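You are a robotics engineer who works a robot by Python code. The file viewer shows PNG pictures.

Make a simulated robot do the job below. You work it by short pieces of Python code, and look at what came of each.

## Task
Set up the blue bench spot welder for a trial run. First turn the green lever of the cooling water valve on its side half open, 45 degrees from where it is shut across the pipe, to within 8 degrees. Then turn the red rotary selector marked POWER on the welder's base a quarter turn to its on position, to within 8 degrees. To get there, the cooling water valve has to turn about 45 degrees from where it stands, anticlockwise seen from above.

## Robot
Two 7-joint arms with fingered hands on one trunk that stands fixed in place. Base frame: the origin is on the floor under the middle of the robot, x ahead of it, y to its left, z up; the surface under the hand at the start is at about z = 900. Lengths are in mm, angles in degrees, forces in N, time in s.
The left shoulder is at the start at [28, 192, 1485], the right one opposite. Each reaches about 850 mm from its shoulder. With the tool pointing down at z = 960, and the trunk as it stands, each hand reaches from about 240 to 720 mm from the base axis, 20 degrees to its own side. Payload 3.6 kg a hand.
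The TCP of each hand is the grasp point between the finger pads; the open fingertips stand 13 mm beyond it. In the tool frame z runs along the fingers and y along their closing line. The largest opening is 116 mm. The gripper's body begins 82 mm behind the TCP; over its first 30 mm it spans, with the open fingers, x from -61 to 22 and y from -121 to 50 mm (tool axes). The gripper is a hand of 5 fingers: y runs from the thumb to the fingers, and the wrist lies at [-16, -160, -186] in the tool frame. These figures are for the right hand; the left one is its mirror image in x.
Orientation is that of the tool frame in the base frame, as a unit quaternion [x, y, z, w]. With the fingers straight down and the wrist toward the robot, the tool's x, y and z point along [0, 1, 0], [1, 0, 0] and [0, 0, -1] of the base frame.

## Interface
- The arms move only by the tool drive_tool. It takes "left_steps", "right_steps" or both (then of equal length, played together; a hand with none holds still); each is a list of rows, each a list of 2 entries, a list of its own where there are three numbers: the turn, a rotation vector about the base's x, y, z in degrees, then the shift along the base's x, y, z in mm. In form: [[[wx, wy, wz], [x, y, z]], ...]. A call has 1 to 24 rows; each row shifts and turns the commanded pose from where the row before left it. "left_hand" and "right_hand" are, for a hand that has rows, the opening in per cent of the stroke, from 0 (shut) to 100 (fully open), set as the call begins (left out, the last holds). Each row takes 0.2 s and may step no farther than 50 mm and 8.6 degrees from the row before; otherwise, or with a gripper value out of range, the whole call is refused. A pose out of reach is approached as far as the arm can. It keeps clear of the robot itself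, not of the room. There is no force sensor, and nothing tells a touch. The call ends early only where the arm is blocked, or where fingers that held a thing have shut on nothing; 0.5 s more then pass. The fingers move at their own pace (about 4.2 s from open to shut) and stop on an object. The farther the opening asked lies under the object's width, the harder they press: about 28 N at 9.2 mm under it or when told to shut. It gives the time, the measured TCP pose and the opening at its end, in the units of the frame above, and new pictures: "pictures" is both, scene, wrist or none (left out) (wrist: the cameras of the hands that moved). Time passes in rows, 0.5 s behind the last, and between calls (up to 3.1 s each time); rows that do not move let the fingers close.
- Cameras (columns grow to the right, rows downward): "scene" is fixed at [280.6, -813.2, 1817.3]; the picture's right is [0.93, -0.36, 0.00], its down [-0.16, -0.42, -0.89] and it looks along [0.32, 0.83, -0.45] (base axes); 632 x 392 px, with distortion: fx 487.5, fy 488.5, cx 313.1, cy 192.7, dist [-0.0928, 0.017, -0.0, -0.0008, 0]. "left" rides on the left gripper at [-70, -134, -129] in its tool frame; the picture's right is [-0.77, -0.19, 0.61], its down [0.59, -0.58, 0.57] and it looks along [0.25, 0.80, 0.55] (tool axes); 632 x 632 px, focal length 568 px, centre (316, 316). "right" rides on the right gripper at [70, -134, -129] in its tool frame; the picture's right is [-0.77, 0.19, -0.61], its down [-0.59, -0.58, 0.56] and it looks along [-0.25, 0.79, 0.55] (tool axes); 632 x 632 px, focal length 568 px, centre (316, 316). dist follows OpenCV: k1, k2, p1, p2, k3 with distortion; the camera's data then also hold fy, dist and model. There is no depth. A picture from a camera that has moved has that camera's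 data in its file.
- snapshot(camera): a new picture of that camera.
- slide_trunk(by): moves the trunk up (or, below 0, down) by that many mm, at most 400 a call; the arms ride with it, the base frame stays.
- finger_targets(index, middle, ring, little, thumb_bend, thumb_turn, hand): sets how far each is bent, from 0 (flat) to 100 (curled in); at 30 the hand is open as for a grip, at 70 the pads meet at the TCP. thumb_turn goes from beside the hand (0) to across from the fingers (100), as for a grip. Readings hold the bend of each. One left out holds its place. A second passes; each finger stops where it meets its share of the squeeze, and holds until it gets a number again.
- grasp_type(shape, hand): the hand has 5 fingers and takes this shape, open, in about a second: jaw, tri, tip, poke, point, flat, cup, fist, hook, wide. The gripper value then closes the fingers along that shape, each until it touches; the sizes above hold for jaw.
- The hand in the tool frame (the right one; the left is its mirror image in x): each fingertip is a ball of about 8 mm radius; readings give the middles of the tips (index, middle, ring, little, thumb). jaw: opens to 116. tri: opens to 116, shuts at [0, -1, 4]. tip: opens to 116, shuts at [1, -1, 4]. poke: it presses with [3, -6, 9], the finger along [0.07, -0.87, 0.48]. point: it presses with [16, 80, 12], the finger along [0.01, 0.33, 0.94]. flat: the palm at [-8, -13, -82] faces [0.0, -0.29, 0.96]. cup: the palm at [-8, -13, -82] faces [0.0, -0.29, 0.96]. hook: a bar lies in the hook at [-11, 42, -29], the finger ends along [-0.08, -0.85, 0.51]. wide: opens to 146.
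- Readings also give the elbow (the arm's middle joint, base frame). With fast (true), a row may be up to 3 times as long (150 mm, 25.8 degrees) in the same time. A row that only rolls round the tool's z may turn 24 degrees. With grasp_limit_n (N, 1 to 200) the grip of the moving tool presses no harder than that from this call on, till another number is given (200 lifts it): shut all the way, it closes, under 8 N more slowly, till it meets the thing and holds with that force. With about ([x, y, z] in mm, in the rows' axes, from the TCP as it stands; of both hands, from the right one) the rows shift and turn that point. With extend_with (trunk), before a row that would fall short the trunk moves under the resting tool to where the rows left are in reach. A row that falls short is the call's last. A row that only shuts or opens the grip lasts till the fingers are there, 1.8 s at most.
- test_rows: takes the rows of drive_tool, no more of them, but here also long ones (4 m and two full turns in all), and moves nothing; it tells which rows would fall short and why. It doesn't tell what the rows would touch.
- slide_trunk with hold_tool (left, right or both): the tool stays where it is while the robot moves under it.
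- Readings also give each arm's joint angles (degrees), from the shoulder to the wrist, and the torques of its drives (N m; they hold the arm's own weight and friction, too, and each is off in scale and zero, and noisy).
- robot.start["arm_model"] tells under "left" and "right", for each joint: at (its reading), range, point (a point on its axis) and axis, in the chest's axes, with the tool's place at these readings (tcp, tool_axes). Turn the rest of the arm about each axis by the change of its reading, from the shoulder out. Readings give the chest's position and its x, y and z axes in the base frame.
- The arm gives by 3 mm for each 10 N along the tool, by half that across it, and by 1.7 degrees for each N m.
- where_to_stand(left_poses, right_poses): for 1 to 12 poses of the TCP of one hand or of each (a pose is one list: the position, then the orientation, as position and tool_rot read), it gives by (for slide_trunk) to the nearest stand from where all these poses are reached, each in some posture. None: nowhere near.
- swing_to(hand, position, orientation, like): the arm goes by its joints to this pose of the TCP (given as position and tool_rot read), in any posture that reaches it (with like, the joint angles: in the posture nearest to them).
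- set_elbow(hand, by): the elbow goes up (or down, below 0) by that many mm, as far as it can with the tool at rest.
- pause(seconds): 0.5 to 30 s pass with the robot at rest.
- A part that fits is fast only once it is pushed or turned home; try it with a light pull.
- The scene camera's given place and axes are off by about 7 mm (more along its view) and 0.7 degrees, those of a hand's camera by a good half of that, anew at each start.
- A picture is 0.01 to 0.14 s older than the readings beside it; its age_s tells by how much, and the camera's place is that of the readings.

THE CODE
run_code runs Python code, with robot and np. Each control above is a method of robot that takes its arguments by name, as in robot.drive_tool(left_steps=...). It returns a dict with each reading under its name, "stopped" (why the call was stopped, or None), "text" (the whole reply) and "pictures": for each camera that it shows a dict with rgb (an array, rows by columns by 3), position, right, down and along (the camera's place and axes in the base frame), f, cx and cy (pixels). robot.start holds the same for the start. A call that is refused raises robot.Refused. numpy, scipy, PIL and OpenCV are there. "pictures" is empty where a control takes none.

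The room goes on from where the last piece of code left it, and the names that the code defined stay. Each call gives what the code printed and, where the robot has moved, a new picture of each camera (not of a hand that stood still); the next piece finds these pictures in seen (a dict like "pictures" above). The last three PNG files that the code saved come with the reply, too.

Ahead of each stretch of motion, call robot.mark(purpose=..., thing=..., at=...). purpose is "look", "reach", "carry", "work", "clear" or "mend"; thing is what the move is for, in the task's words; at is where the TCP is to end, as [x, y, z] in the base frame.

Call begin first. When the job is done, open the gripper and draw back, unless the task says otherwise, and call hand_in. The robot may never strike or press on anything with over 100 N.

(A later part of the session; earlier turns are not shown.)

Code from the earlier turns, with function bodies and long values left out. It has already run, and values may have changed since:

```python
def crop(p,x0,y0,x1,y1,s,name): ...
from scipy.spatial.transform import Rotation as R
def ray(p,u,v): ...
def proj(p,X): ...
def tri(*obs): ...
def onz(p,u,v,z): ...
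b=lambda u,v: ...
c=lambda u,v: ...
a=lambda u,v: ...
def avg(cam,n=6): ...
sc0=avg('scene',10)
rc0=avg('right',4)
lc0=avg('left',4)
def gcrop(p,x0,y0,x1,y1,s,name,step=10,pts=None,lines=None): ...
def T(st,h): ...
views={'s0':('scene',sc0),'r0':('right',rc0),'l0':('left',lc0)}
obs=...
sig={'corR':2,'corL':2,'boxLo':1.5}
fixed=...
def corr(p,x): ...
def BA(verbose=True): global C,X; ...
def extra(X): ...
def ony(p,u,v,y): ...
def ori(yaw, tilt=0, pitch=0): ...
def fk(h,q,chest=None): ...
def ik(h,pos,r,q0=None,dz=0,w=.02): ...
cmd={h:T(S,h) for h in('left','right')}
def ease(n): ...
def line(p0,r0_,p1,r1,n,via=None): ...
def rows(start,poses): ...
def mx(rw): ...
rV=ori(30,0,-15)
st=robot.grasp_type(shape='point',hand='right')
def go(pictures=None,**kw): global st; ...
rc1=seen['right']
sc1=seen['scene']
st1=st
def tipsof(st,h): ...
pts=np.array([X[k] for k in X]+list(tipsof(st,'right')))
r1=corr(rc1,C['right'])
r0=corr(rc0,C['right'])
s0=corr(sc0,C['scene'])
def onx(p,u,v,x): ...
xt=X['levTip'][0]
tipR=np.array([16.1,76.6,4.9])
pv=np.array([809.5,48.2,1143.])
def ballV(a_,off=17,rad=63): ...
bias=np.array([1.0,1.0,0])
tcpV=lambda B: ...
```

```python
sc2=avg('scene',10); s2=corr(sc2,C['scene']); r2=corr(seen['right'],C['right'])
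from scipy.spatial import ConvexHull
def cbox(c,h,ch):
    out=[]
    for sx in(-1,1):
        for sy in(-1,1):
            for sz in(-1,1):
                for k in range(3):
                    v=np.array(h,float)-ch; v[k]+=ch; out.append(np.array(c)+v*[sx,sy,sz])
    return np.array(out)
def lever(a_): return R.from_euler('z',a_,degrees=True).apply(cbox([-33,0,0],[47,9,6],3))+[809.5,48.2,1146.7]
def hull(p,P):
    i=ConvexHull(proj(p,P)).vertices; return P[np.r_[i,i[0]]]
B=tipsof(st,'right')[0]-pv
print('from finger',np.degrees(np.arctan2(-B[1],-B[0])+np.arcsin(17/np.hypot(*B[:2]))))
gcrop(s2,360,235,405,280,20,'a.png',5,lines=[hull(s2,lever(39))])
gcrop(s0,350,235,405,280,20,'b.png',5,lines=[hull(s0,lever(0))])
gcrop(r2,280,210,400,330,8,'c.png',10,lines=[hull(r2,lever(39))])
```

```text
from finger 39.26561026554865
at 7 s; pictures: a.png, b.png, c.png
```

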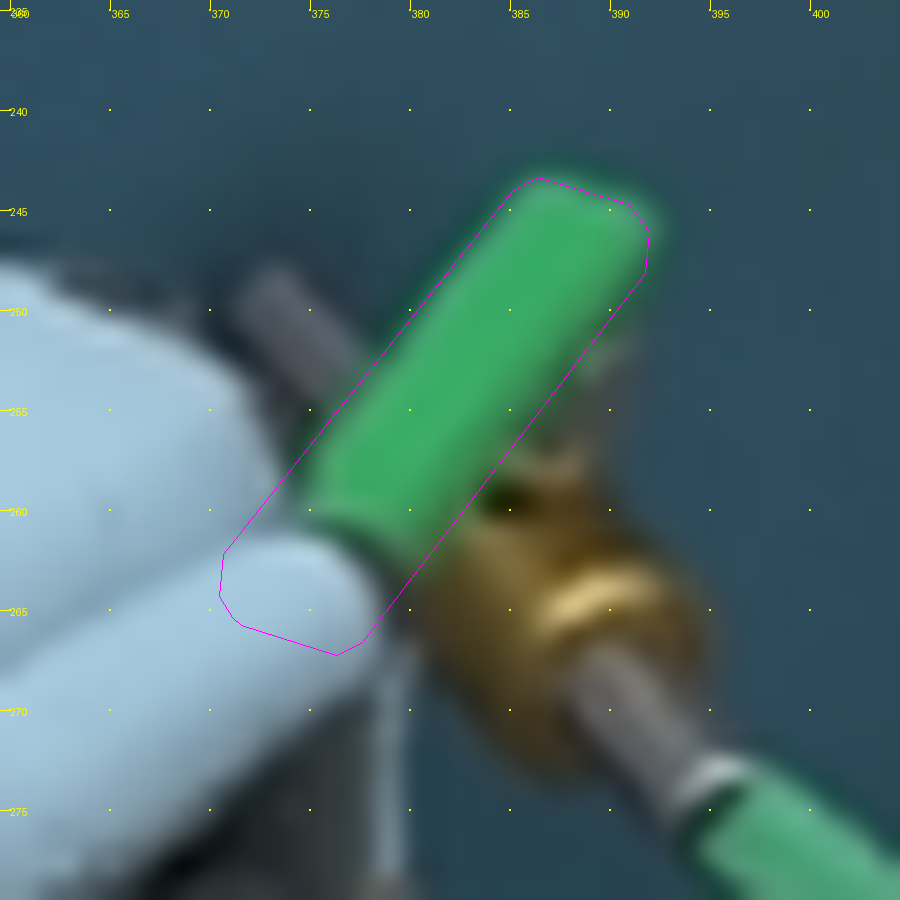

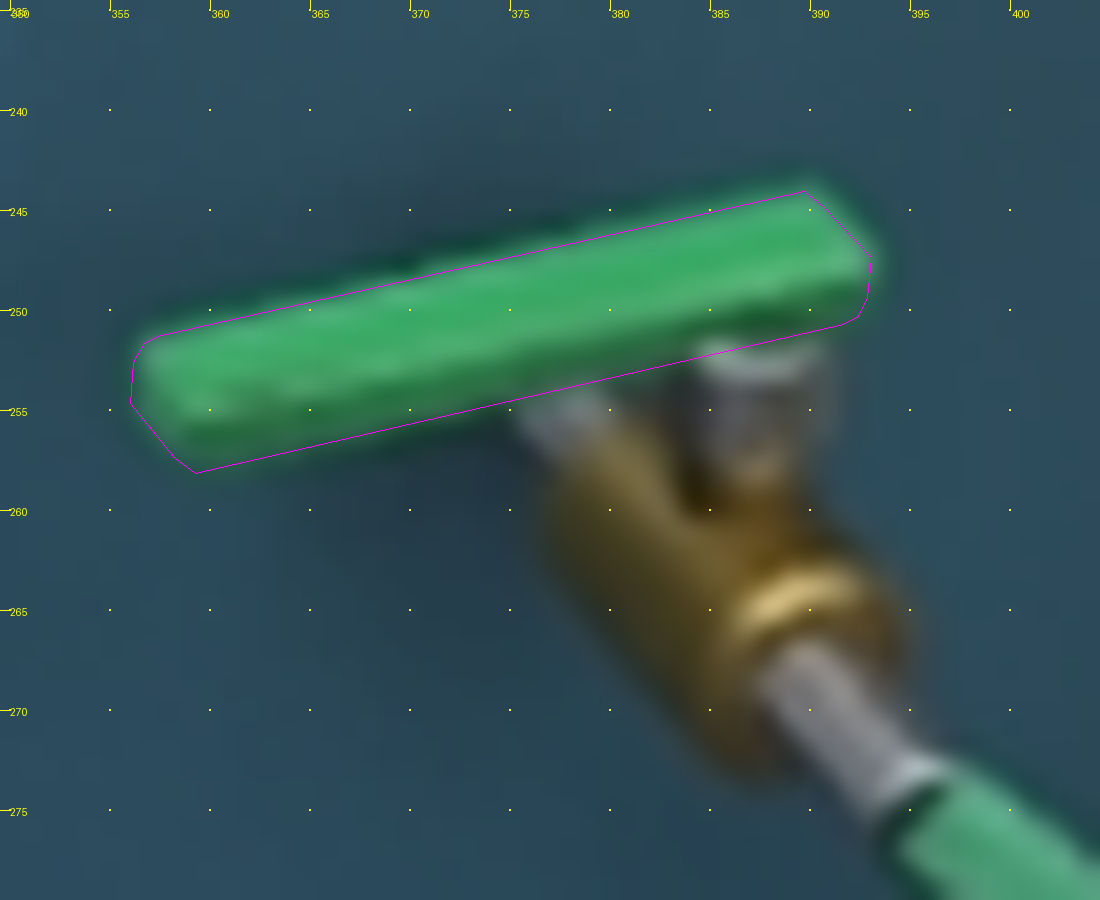

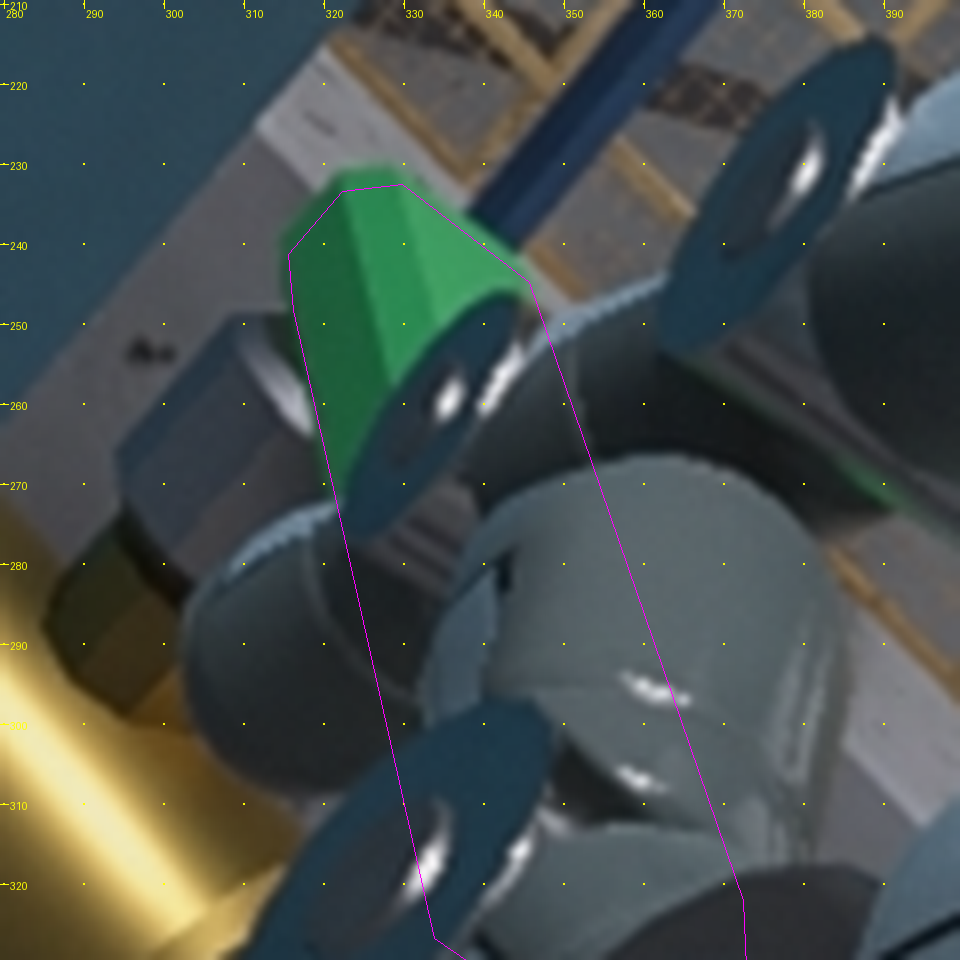

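```python
robot.mark(purpose='work',thing='green lever of the cooling water valve',at=tcpV(ballV(50.5)).tolist())
go(right=[(tcpV(ballV(a_)),rV) for a_ in(48,50.5)])
sc3=avg('scene',8); s3=corr(sc3,C['scene']); r3=corr(avg('right',1),C['right'])
B=tipsof(st,'right')[0]-pv
print('from finger',np.degrees(np.arctan2(-B[1],-B[0])+np.arcsin(17/np.hypot(*B[:2]))))
gcrop(s3,360,235,405,280,20,'a.png',5,lines=[hull(s3,lever(45))])
gcrop(r3,280,210,400,330,8,'c.png',10,lines=[hull(r3,lever(45))])
```

```text
right pos [ 699.1  -36.7 1127.9] err [ 0.92  5.47 -0.01] [ 0.07 -0.17  1.28] index [ 755.09   16.4  1143.59] [16.3, 76.9, 4.6]
  q [61.1, 35.6, -77.3, 61.6, 25.9, -8.6, 55.1] tau [19.42, 9.8, 5.6, -2.16, 0.19, -0.7, -0.01]
stopped None t 8.1
from finger 45.954533627794184
at 8 s; pictures: scene, right, a.png, c.png
```

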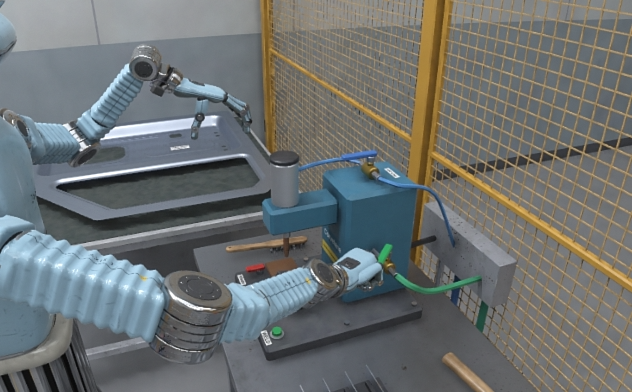

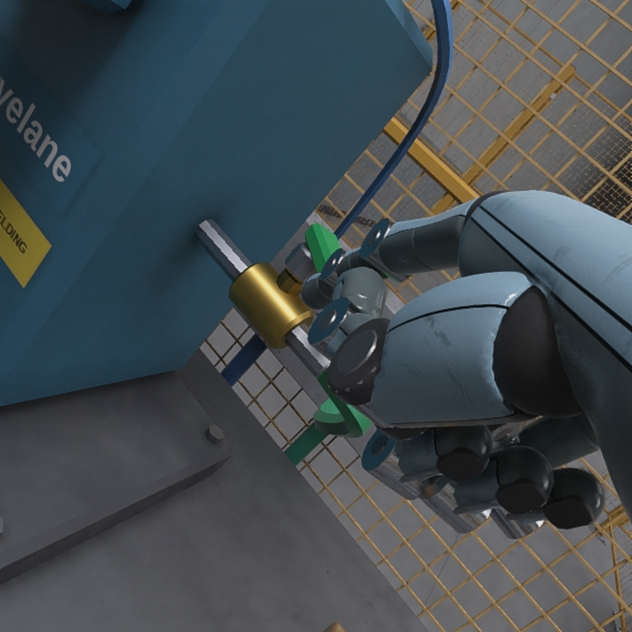

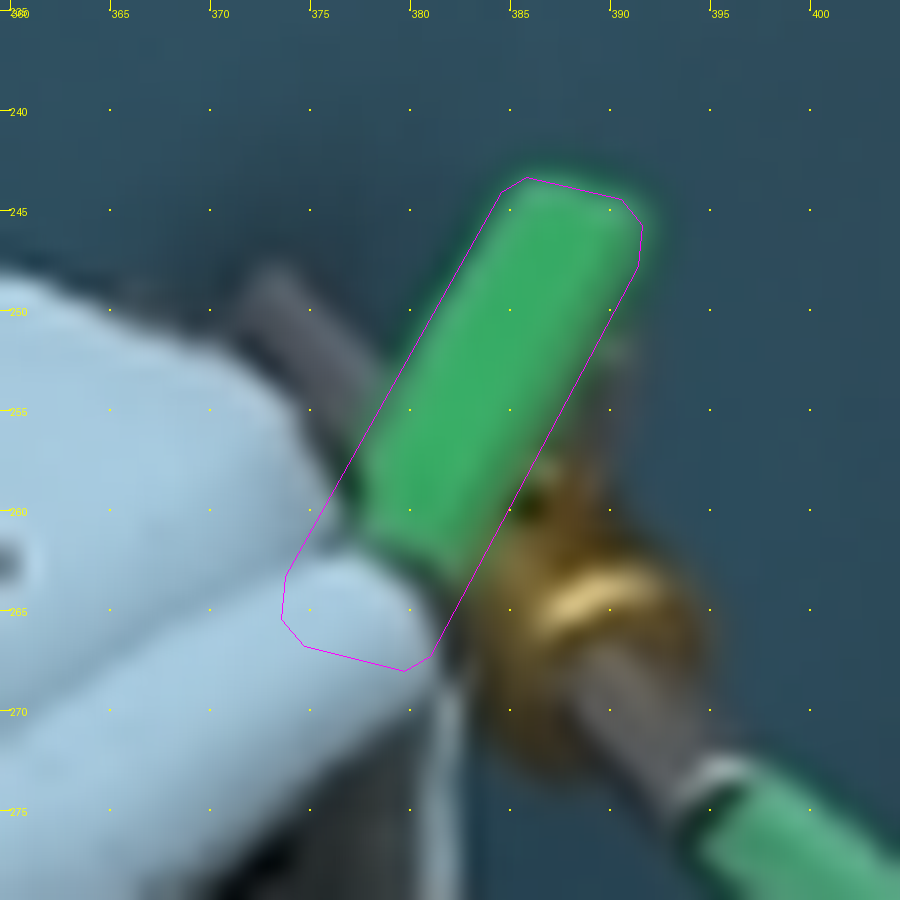

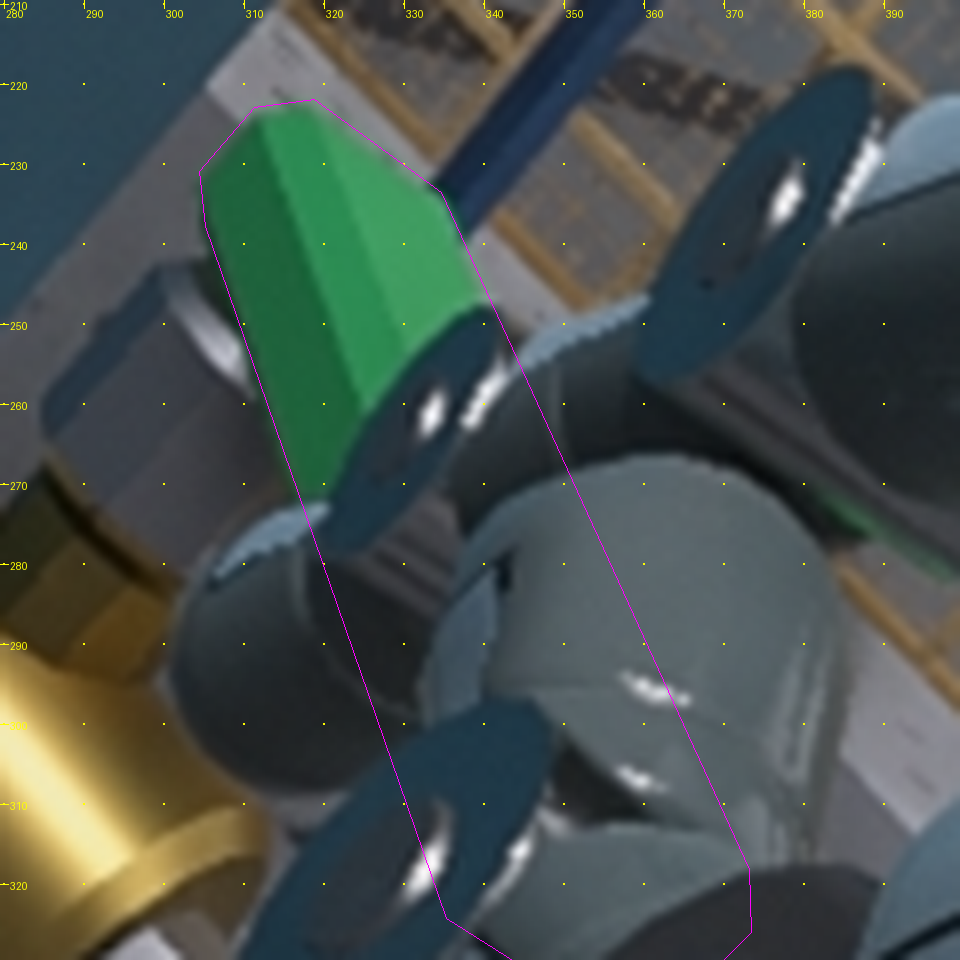

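```python
l0=corr(lc0,C['left'])
print(tri((s0,262.3,263.2),(l0,618,548.5)))
gcrop(s3,225,245,305,345,10,'a.png',10)
tipL=np.array([-16.1,76.6,4.9])
rS=ori(5,0,-5)
preL=np.array([518,342,1030])-rS.apply(tipL)
pR=cmd['right'][0]
p1=pR+[-9,8,2]; p2=pR+[-27,13,13]
endR=np.array([530,-130,1200.]); via=p2+[-70,10,50]
ss=np.cumsum([1,1,1,1,1,1,1,.9,.7,.3]);ss/=ss[-1]
pathR=[(p1,rV),(p2,rV)]+[((1-s)**2*p2+2*s*(1-s)*via+s*s*endR,rV) for s in ss]
pathL=line(*cmd['left'],preL,rS,12)
print(mx(rows(cmd['right'],pathR)),mx(rows(cmd['left'],pathL)))
print(robot.test_rows(right_steps=rows(cmd['right'],pathR),left_steps=rows(cmd['left'],pathL))['text'])
q=None
for p,r in pathL[::3]+pathL[-1:]:
    q,e,pts=ik('left',p,r,q); print(q,round(e,2),pts[3],pts[5])
for yaw,pit,B in[(5,-5,[528,355,960]),(30,-10,[548,301,960]),(0,-5,[528,312,960]),(-30,-10,[548,365,960])]:
    r=ori(yaw,0,pit);p=np.array(B)-r.apply(tipL)
    q_,e,pts=ik('left',p,r,q); print(yaw,q_,round(e,2),pts[3],pts[5],robot.where_to_stand(left_poses=[list(p)+list(r.as_quat())])['by'])
```

```text
(array([571.11, 340.41, 967.14]), array([0.12, 0.12]))
(np.float64(0.0), np.float64(24.149916025624275)) (np.float64(0.6956335248316171), np.float64(35.303871835263564))
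every row is in reach
left fingertips at the last pose, as now bent (base frame): [[506.0, 347.0, 1029.0], [504.0, 366.0, 1029.0], [503.0, 384.0, 1034.0], [499.0, 400.0, 1054.0], [373.0, 345.0, 1019.0]]
right fingertips at the last pose, as now bent (base frame): [[589.0, -77.0, 1216.0], [502.0, -158.0, 1246.0], [505.0, -173.0, 1250.0], [509.0, -186.0, 1256.0], [539.0, -104.0, 1244.0]]
[ 19.5   59.17  18.01 117.36  55.97 -90.7   19.38] 0.0 [ 129.47  458.18 1353.92] [ 326.08  386.34 1553.85]
[  5.37  50.29  16.41 122.4   45.22 -79.61  17.9 ] 0.0 [  74.84  436.72 1294.5 ] [ 308.35  376.87 1454.76]
[ -5.83  40.24  10.79 120.38  33.08 -64.22  14.45] 0.01 [  18.48  398.69 1248.03] [ 289.07  366.34 1345.63]
[-12.21  30.95   5.02 110.58  23.9  -46.4   10.16] 0.0 [ -18.92  354.87 1218.83] [ 270.01  355.68 1236.36]
[-13.2   28.02   3.61 105.71  21.89 -40.12   8.39] 0.0 [ -25.29  340.19 1211.34] [ 263.71  352.11 1199.91]
5 [ -9.42  27.59  -0.42  88.8   24.27 -26.7    4.41] 0.01 [  -3.88  337.   1207.02] [ 273.71  365.1  1129.92] 0.0
30 [ -1.49 -19.79  23.46  88.85 -34.55 -22.86  19.62] 0.04 [  40.36   98.04 1185.84] [ 301.24  195.81 1107.26] 0.0
0 [ -9.32  27.89  -4.09  90.68  25.24 -26.72   2.69] 0.01 [  -3.39  336.79 1206.87] [ 275.56  344.22 1129.92] 0.0
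-30 [  18.97   28.43   35.32   35.38   76.48  -64.12 -100.78] 0.09 [ 148.43  348.45 1241.52] [ 333.58  526.03 1107.45] -200.0
at 8 s; pictures: scene, a.png
```

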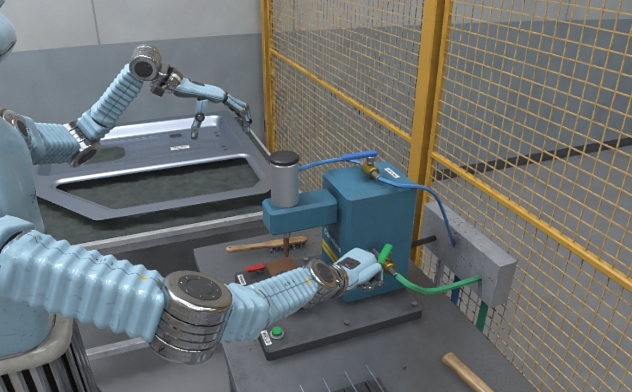

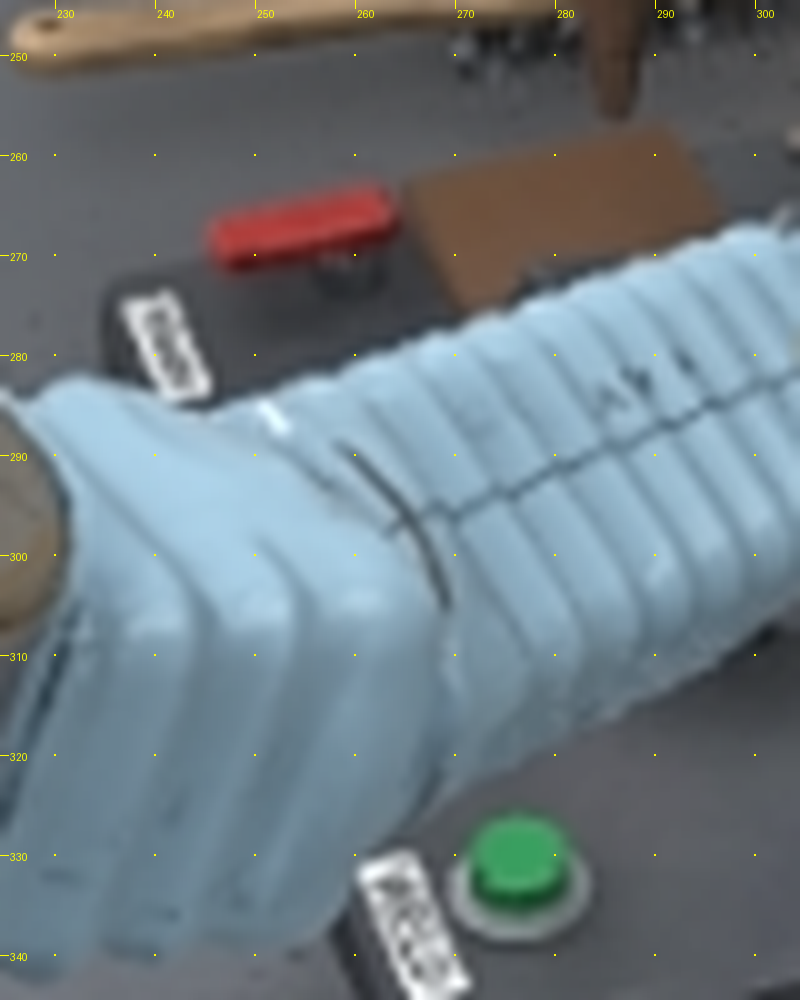

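```python
endR=np.array([530,-165,1150.]); via=p2+[-80,5,15]
pathR=[(p1,rV),(p2,rV)]+[((1-s)**2*p2+2*s*(1-s)*via+s*s*endR,rV) for s in ss]
robot.mark(purpose='reach',thing='red rotary selector marked POWER',at=preL.tolist())
go(right=pathR,left=pathL)
```

```text
left pos [ 439.   350.7 1029.3] err [-1.15 -0.65  1.09] [-0.04  0.29 -0.62] index [ 505.66  346.68 1030.13] [-9.1, 66.0, 4.6]
  q [-13.3, 29.5, 2.7, 105.9, 22.3, -40.0, 9.5] tau [5.58, 5.45, 4.03, 7.18, -0.25, 1.56, 0.29]
right pos [ 532.4 -163.6 1150.4] err [2.4 1.4 0.4] [0.   0.02 0.1 ] index [ 589.29 -111.33 1166.76] [16.7, 77.1, 3.7]
  q [33.3, 68.5, -59.0, 108.9, 7.4, -18.2, 64.9] tau [12.76, 8.01, 6.24, 1.57, -0.18, 0.51, -0.16]
stopped None t 11.0
at 11 s; pictures: scene, right, left
```

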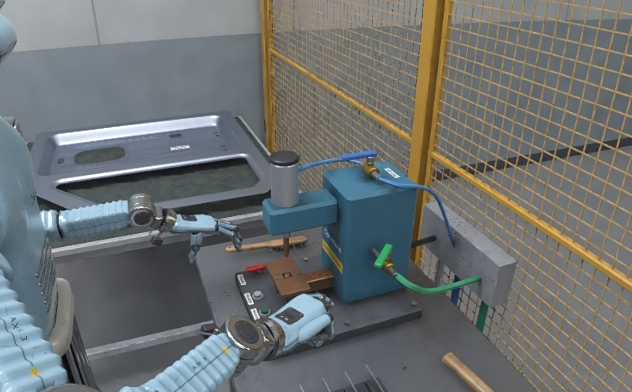

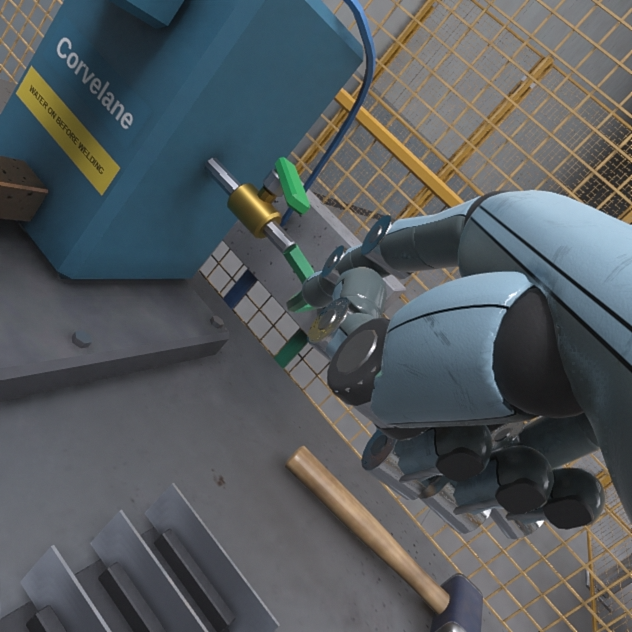

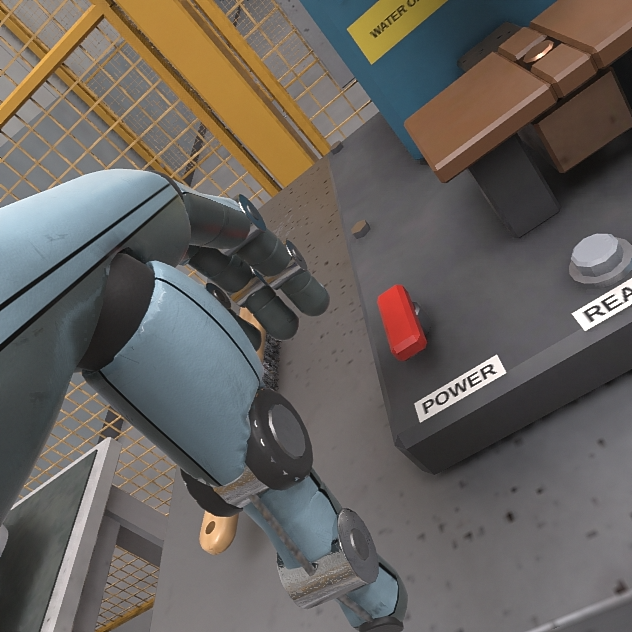

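```python
lc4=avg('left',4); sc4=avg('scene',10); rc4=seen['right']; st4=st
l4=corr(lc4,C['left']); s4=corr(sc4,C['scene'])
gcrop(l4,340,210,460,380,7,'a.png',10,pts=np.array([X['boltLF']]))
gcrop(l4,320,0,632,260,4,'b.png',20,pts=np.array([X[k] for k in X]))
gcrop(s4,360,235,405,280,16,'c.png',5,lines=[hull(s4,lever(45))])
```

```text
at 11 s; pictures: a.png, b.png, c.png
```

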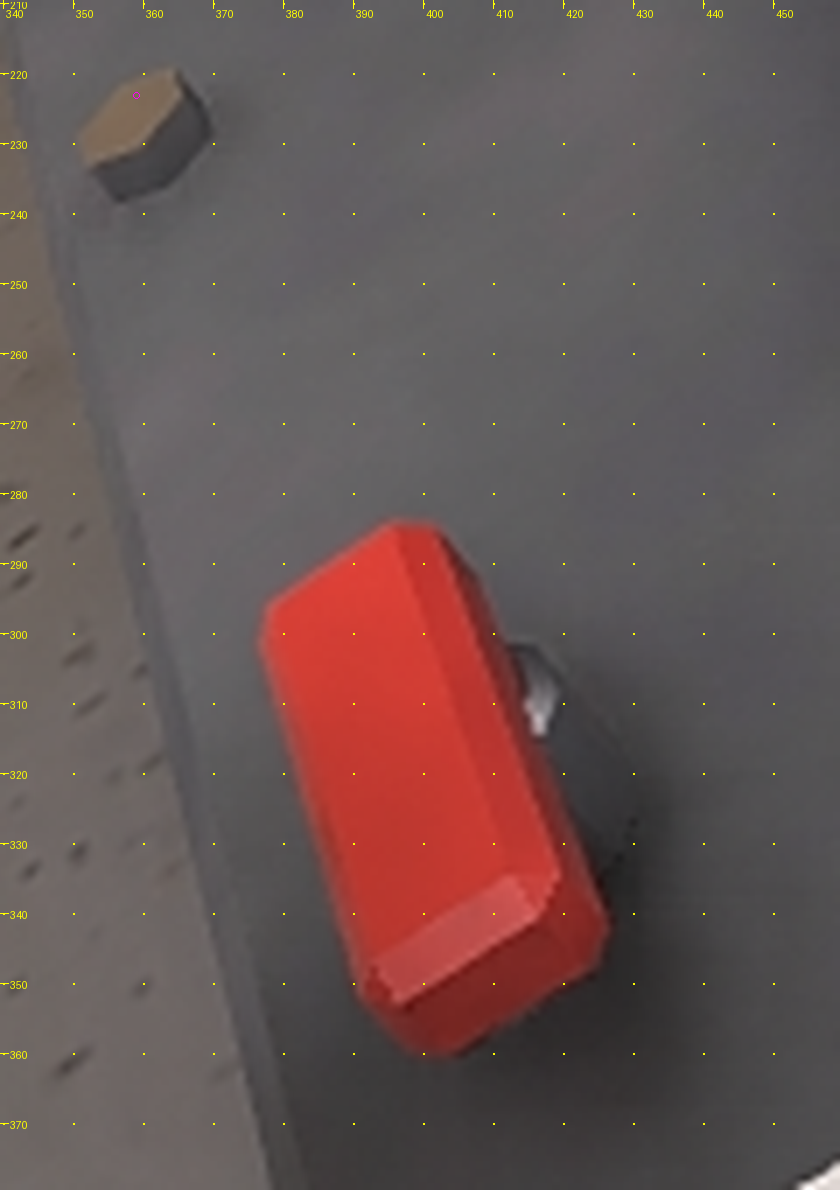

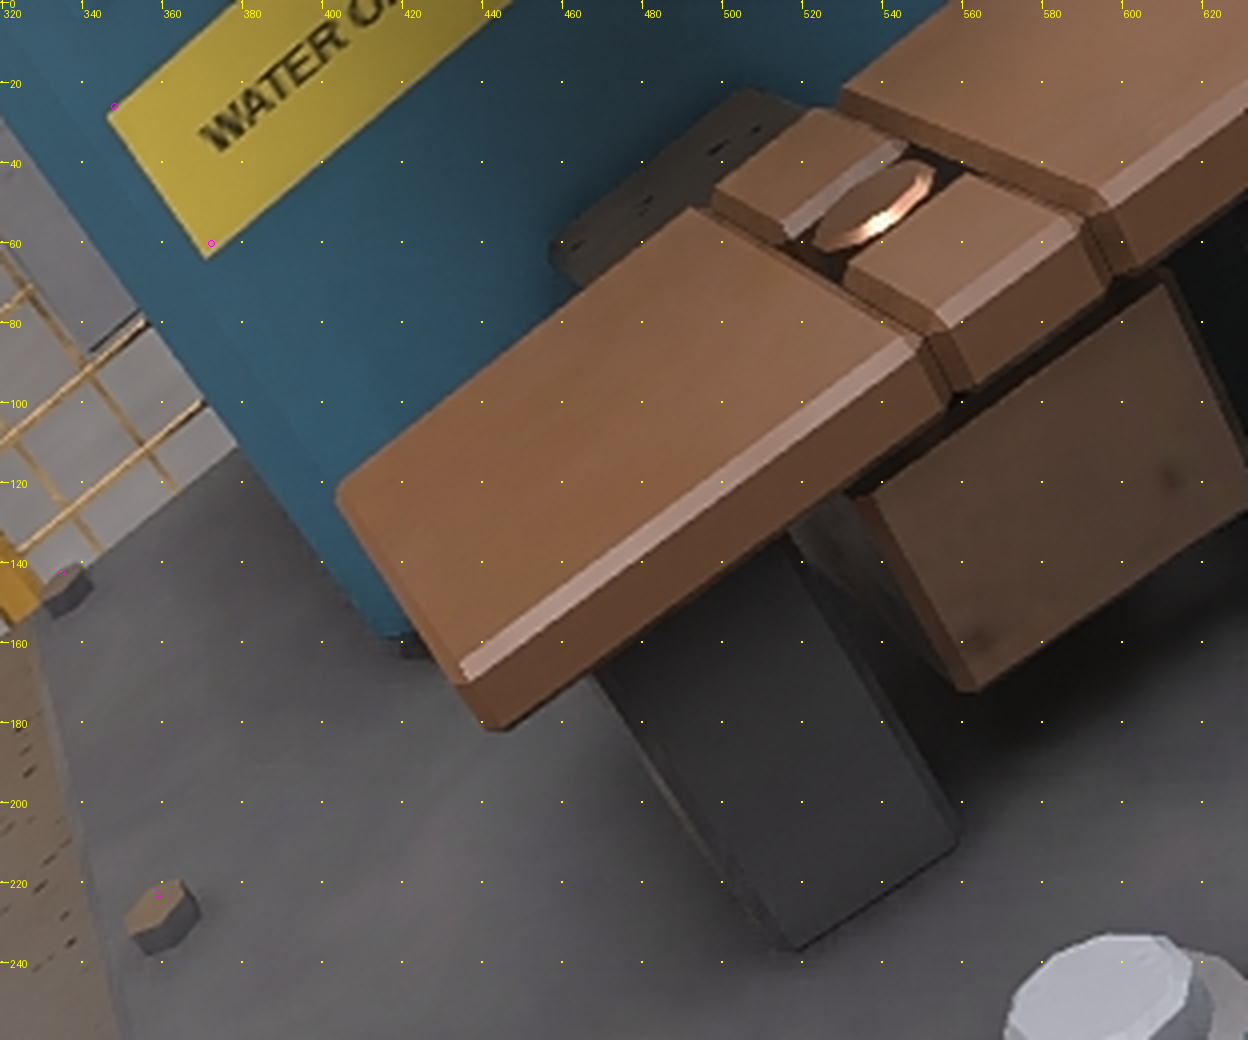

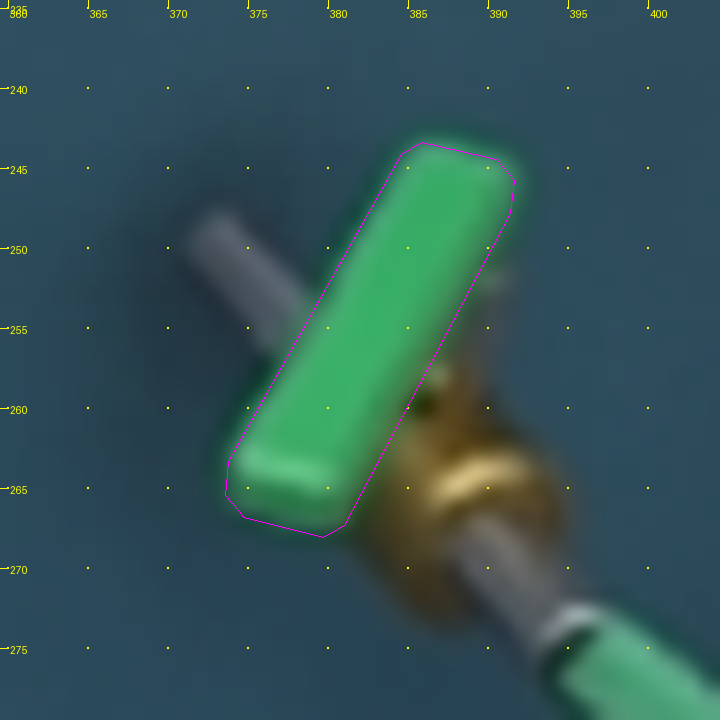

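```python
views['l4']=('left',lc4); views['s4']=('scene',sc4)
obs['boltLF']['l4']=(358,226); obs['boltLB']['l4']=(334.7,144.7); obs['yelTL']['l4']=(346,28.5); obs['yelBL']['l4']=(370.7,64.3)
obs['selRL']={'l4':(378.5,295.8),'l0':(620,548),'s0':(262.2,263.1)}
obs['selTip']={'l4':(402.7,340.8),'s0':(246.4,267.6)}
obs['selRear']={'l4':(387.2,289.8),'s0':(262.9,264.2)}
sig.update(selRL=1,selTip=.8,selRear=.8)
BA()
l4=corr(lc4,C['left']); s4=corr(sc4,C['scene']); l0=corr(lc0,C['left'])
zt=np.mean([X[k][2] for k in('selRL','selTip','selRear')]); print(zt)
for uv in[(378.5,295.8),(395.8,284),(412.7,334.3),(392.7,347.3)]: print(onz(l4,*uv,zt))
for uv in[(396,353),(416,340),(424,347.5),(404,360.3)]: print(onx(l4,*uv,X['selTip'][0]-2.5))
gcrop(s4,235,252,275,288,24,'a.png',5,pts=np.array([X[k] for k in X]))
print(onz(l4,518,237,X['boltLF'][2]-6),onz(l4,434,168,1020),onz(l4,404,123,1020))
```

```text
boltRF [710.18  48.37 944.73] {'s0': [0.1, -0.2], 'r0': [-0.1, -0.0]}
boltRB [911.61  47.84 944.78] {'s0': [0.3, 0.5], 'r0': [0.1, 0.0], 'r1': [-0.1, -0.0]}
boltLF [711.   350.65 944.72] {'s0': [0.2, -0.1], 'l0': [0.1, 0.3], 'l4': [0.0, -0.2]}
boltLB [912.43 350.08 944.7 ] {'l0': [0.1, 0.0], 'l4': [-0.2, -0.1]}
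debris [ 794.55 -106.07  899.78] {'s0': [-0.1, 0.0], 'r0': [0.0, -0.0]}
boxF [1096.88  -41.6  1078.25] {'s0': [-0.1, -0.3], 'r0': [0.1, 0.1]}
boxB [1155.91  -40.85 1078.27] {'s0': [0.4, -0.5], 'r0': [-0.3, 0.4]}
boxLo [1103.33  -42.7   937.13] {'s0': [-0.0, 0.0], 'r0': [0.0, -0.0]}
plate [691.27 -99.5  944.21] {'s0': [-0.0, 0.0], 'r0': [0.0, -0.0]}
levTip [ 732.33   48.23 1152.65] {'s0': [-0.1, -0.4], 'r0': [0.5, -0.2], 'r1': [-0.3, 0.2]}
levRear [ 820.47   47.91 1152.6 ] {'s0': [-0.2, -0.5], 'r0': [0.1, 0.1]}
pipeEnd [ 809.46   -1.52 1100.1 ] {'s0': [0.1, 0.9], 'r0': [-0.3, 0.2], 'r1': [0.2, -0.3]}
airR [ 828.59  148.16 1288.4 ] {'s0': [0.4, 0.9], 'r0': [0.7, 0.3], 'l0': [-0.2, -0.3], 'r1': [-0.6, -0.4]}
lblR [ 902.23  168.13 1270.8 ] {'s0': [-0.2, 0.6], 'r0': [0.1, -0.2]}
lblR2 [ 887.68  167.64 1270.72] {'s0': [-0.5, -0.3], 'r0': [0.3, -0.1]}
lblL [ 902.25  228.78 1270.9 ] {'s0': [0.3, 0.7], 'l0': [0.0, 0.2]}
blueTip [ 751.85  198.07 1339.75] {'s0': [-0.1, 0.3], 'l0': [-0.1, -0.0]}
yelTL [ 730.1   269.99 1063.84] {'s0': [-0.3, -1.0], 'l0': [0.1, -0.3], 'l4': [0.1, 0.1]}
yelBL [ 730.41  270.08 1033.63] {'s0': [0.2, -0.1], 'l0': [-0.2, 0.3], 'l4': [0.2, -0.2]}
yelTR [ 729.74  128.78 1063.89] {'s0': [-0.0, -0.3], 'r0': [-0.3, -0.3], 'r1': [0.1, 0.4]}
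corR [ 738.35  123.45 1270.19] {'s0': [-0.1, 0.4], 'r0': [0.5, -0.3], 'r1': [-0.6, 0.0]}
corL [ 738.74  274.88 1270.17] {'s0': [-1.6, -0.5], 'l0': [-0.6, -0.5]}
pipeWall [ 807.77  113.33 1101.61] {'r0': [-0.4, -0.0], 'r1': [0.3, 0.1]}
selRL [569.43 341.25 968.22] {'l4': [0.4, -0.3], 'l0': [-0.5, 0.4], 's0': [-0.4, -0.2]}
selTip [521.5  335.98 967.57] {'l4': [0.0, 0.0], 's0': [0.0, -0.1]}
selRear [571.1  335.6  967.15] {'l4': [0.0, 0.0], 's0': [0.0, -0.0]}
r0 [0.7  0.64]
r0 [ 1.82 -0.52]
r0 [1.04 1.17]
l0 [-0.22  0.06]
l0 [0.6 1.4]
s0 [-0.27  0.01]
s0 [-0.34  0.09]
r1 [-2.68 -1.41]
[-0.16  0.03  0.1  -0.01  0.09  0.05  0.   -0.01  0.16 -0.07 -0.15 -0.08 -0.32  0.27  0.11 -0.27 -0.07 -0.09]
{'scene': array([-3.06,  5.04,  6.2 , -0.59,  0.25, -0.26]), 'right': array([-1.28, -4.44,  0.13, -0.3 ,  0.09,  0.04]), 'left': array([ 1.12,  3.74, -8.18, -0.19, -0.22,  0.03])}
cost 24.670026781636757 {'levTip': array([1.47, 0.53, 0.79]), 'levRear': array([1.66, 0.89, 0.82]), 'selRL': array([1.74, 0.82, 1.35]), 'selTip': array([2.85, 1.08, 2.21]), 'selRear': array([2.95, 1.01, 1.94])}
967.6454830204235
[570.32 341.82 967.65]
[570.25 329.29 967.65]
[521.45 329.71 967.65]
[521.38 342.38 967.65]
[519.   342.5  965.16]
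[519.   329.83 965.28]
[519.   329.39 958.23]
[519.   342.12 958.13]
[582.02 258.42 938.72] [ 556.18  273.95 1020.  ] [ 630.54  273.98 1020.  ]
at 11 s; pictures: a.png
```

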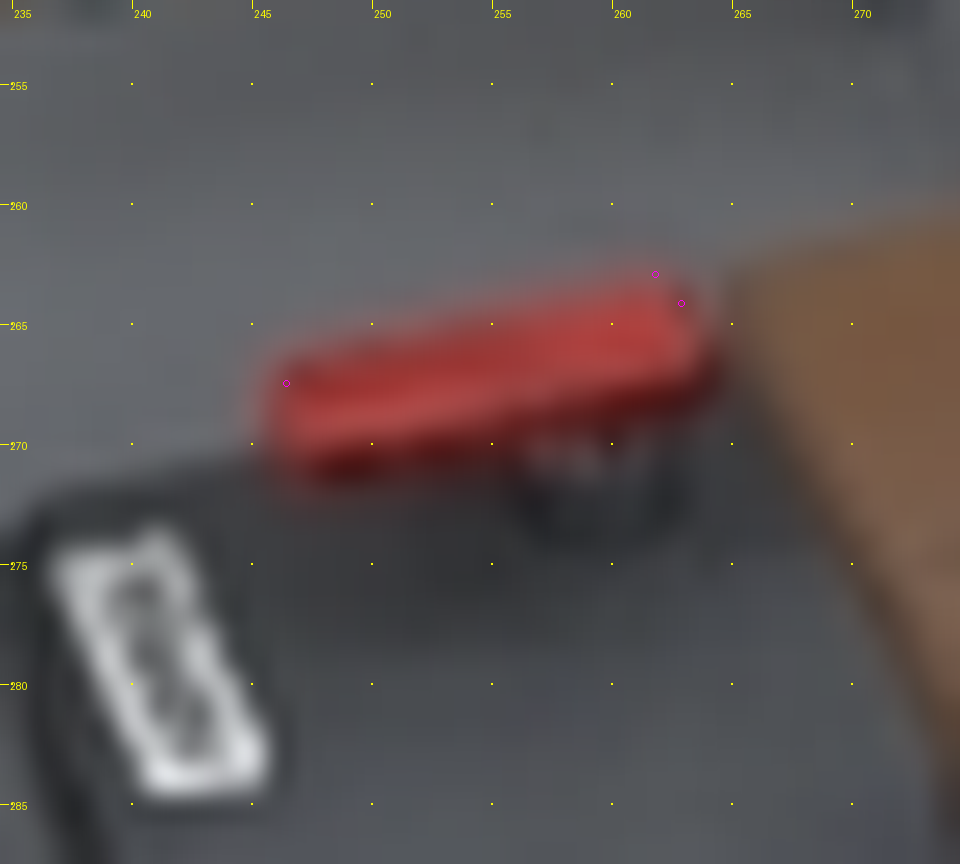

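```python
ps=np.array([559.5,335.8,958.5])
def ballS(a_,off=17,rad=30):
    a_=np.radians(a_); return ps+rad*np.array([-np.cos(a_),-np.sin(a_),0])+off*np.array([-np.sin(a_),np.cos(a_),0])
biasL=np.array([-1,-1.2,.8])
tcpS=lambda B,r=rS:B-r.apply(tipL)-biasL
def sel(a_): return R.from_euler('z',a_,degrees=True).apply(cbox([-13.5,0,0],[27,9,6],2.6))+[559.5,335.8,961.6]
robot.mark(purpose='reach',thing='red rotary selector marked POWER',at=tcpS(ballS(0,25)).tolist())
robot.grasp_type(shape='point',hand='left')
go(left=line(*cmd['left'],tcpS(ballS(0,25)),rS,5,via=tcpS(ballS(0,26))+[-3,0,35]))
stFree=st
robot.mark(purpose='work',thing='red rotary selector marked POWER',at=tcpS(ballS(16)).tolist())
go(left=[(tcpS(ballS(a_,o)),rS) for a_,o in[(0,20),(2,17),(9,17),(16,17)]])
l5=corr(avg('left',1),C['left'])
gcrop(l5,230,170,430,370,5,'a.png',10,pts=tipsof(st,'left')[:1],lines=[hull(l5,sel(0))])
```

```text
left pos [451.1 370.3 954.9] err [-1.55 -1.05 -1.01] [-0.04  0.29 -0.62] index [528.85 360.51 958.31] [-15.7, 76.8, 2.9]
  q [-8.7, 29.8, -1.9, 87.2, 26.0, -25.5, 4.8] tau [5.96, 6.13, 4.27, 7.26, -0.13, 1.35, 0.28]
stopped None t 14.1
left pos [449.4 356.2 955.9] err [ 0.27  1.78 -0.01] [-0.23 -0.04  0.34] index [528.93 349.29 958.94] [-14.3, 78.5, 3.9]
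  q [-9.7, 26.2, -0.6, 89.6, 21.9, -27.2, 5.8] tau [5.86, 3.93, 2.26, 8.08, 0.19, 1.43, 0.22]
stopped None t 15.3
at 15 s; pictures: scene, left, a.png
```

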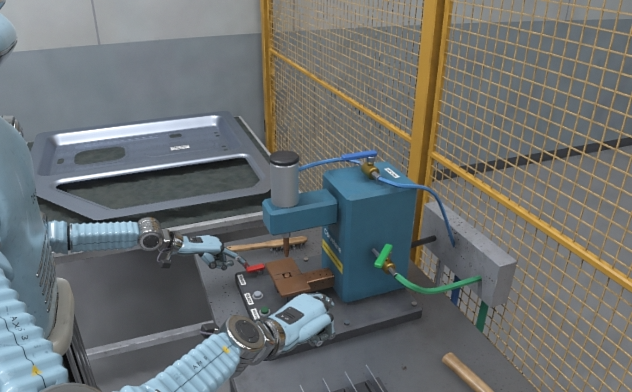

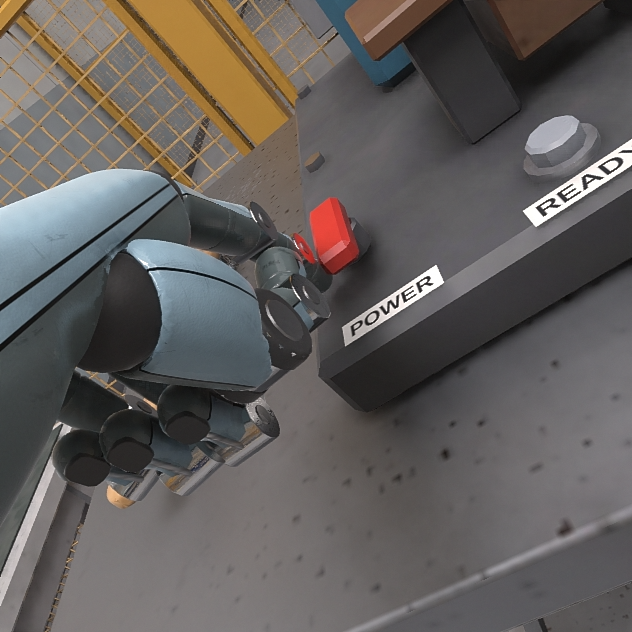

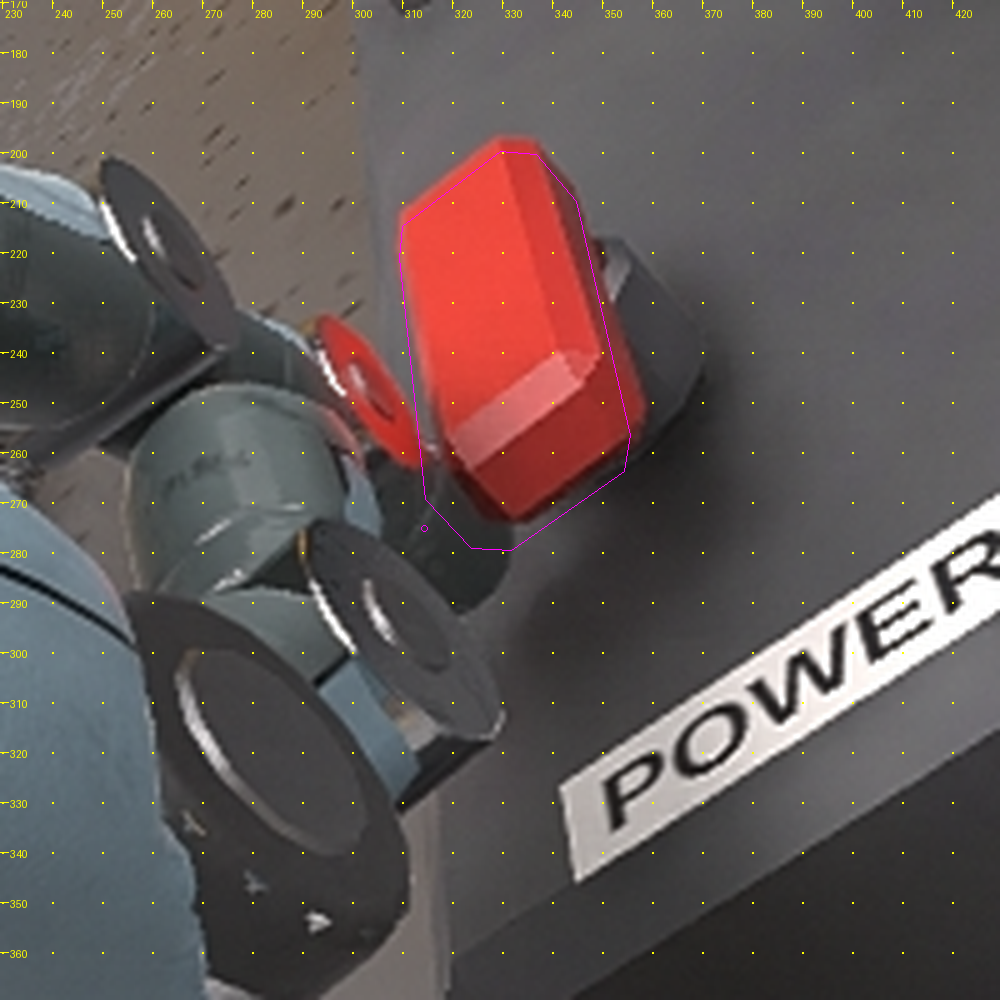

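```python
def force(h,s1,s0_):
    q=np.array(s1[h+'_joint angles']); tip=np.array(s1[h+'_fingertips'][0])
    def P(q): p,Rt,_=fk(h,q); return p+Rt@tip
    J=np.array([(P(q+np.eye(7)[i]*.1)-P(q))/np.radians(.1) for i in range(7)])/1000
    dt=np.array(s1[h+'_joint torques'])-s0_[h+'_joint torques']
    F=np.linalg.lstsq(J,dt,rcond=None)[0]; return F,dt-J@F
print(force('left',st,stFree))
def ang(p,uv1,uv2,z):
    A,B=onz(p,*uv1,z),onz(p,*uv2,z); return A,B,np.degrees(np.arctan2(B[1]-A[1],B[0]-A[0]))
print(ang(l5,(341.3,239.7),(329.2,196.8),968.5))
print(ang(l5,(320,255.7),(310.3,211.5),968.5))
print(ang(l5,(341.3,239.7),(320,255.7),968.5))
print('before',ang(l4,(412.7,334.3),(395.8,284),968.5))
gcrop(l5,335,255,455,355,8,'a.png',10)
gcrop(l4,405,345,515,430,8,'b.png',10)
gcrop(l5,295,185,380,295,10,'c.png',5)
```

```text
(array([-1.42, -4.16,  0.34]), array([-0.08, -0.44,  0.28, -0.03, -0.18,  0.17,  0.04]))
(array([522.82, 326.82, 968.5 ]), array([571.61, 328.81, 968.5 ]), np.float64(2.32814490059745))
(array([522.44, 338.81, 968.5 ]), array([571.39, 341.23, 968.5 ]), np.float64(2.8357961703350383))
(array([522.82, 326.82, 968.5 ]), array([522.44, 338.81, 968.5 ]), np.float64(91.81761363181495))
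before (array([520.35, 329.43, 968.5 ]), array([568.92, 329.01, 968.5 ]), np.float64(-0.48989497205038607))
at 15 s; pictures: a.png, b.png, c.png
```

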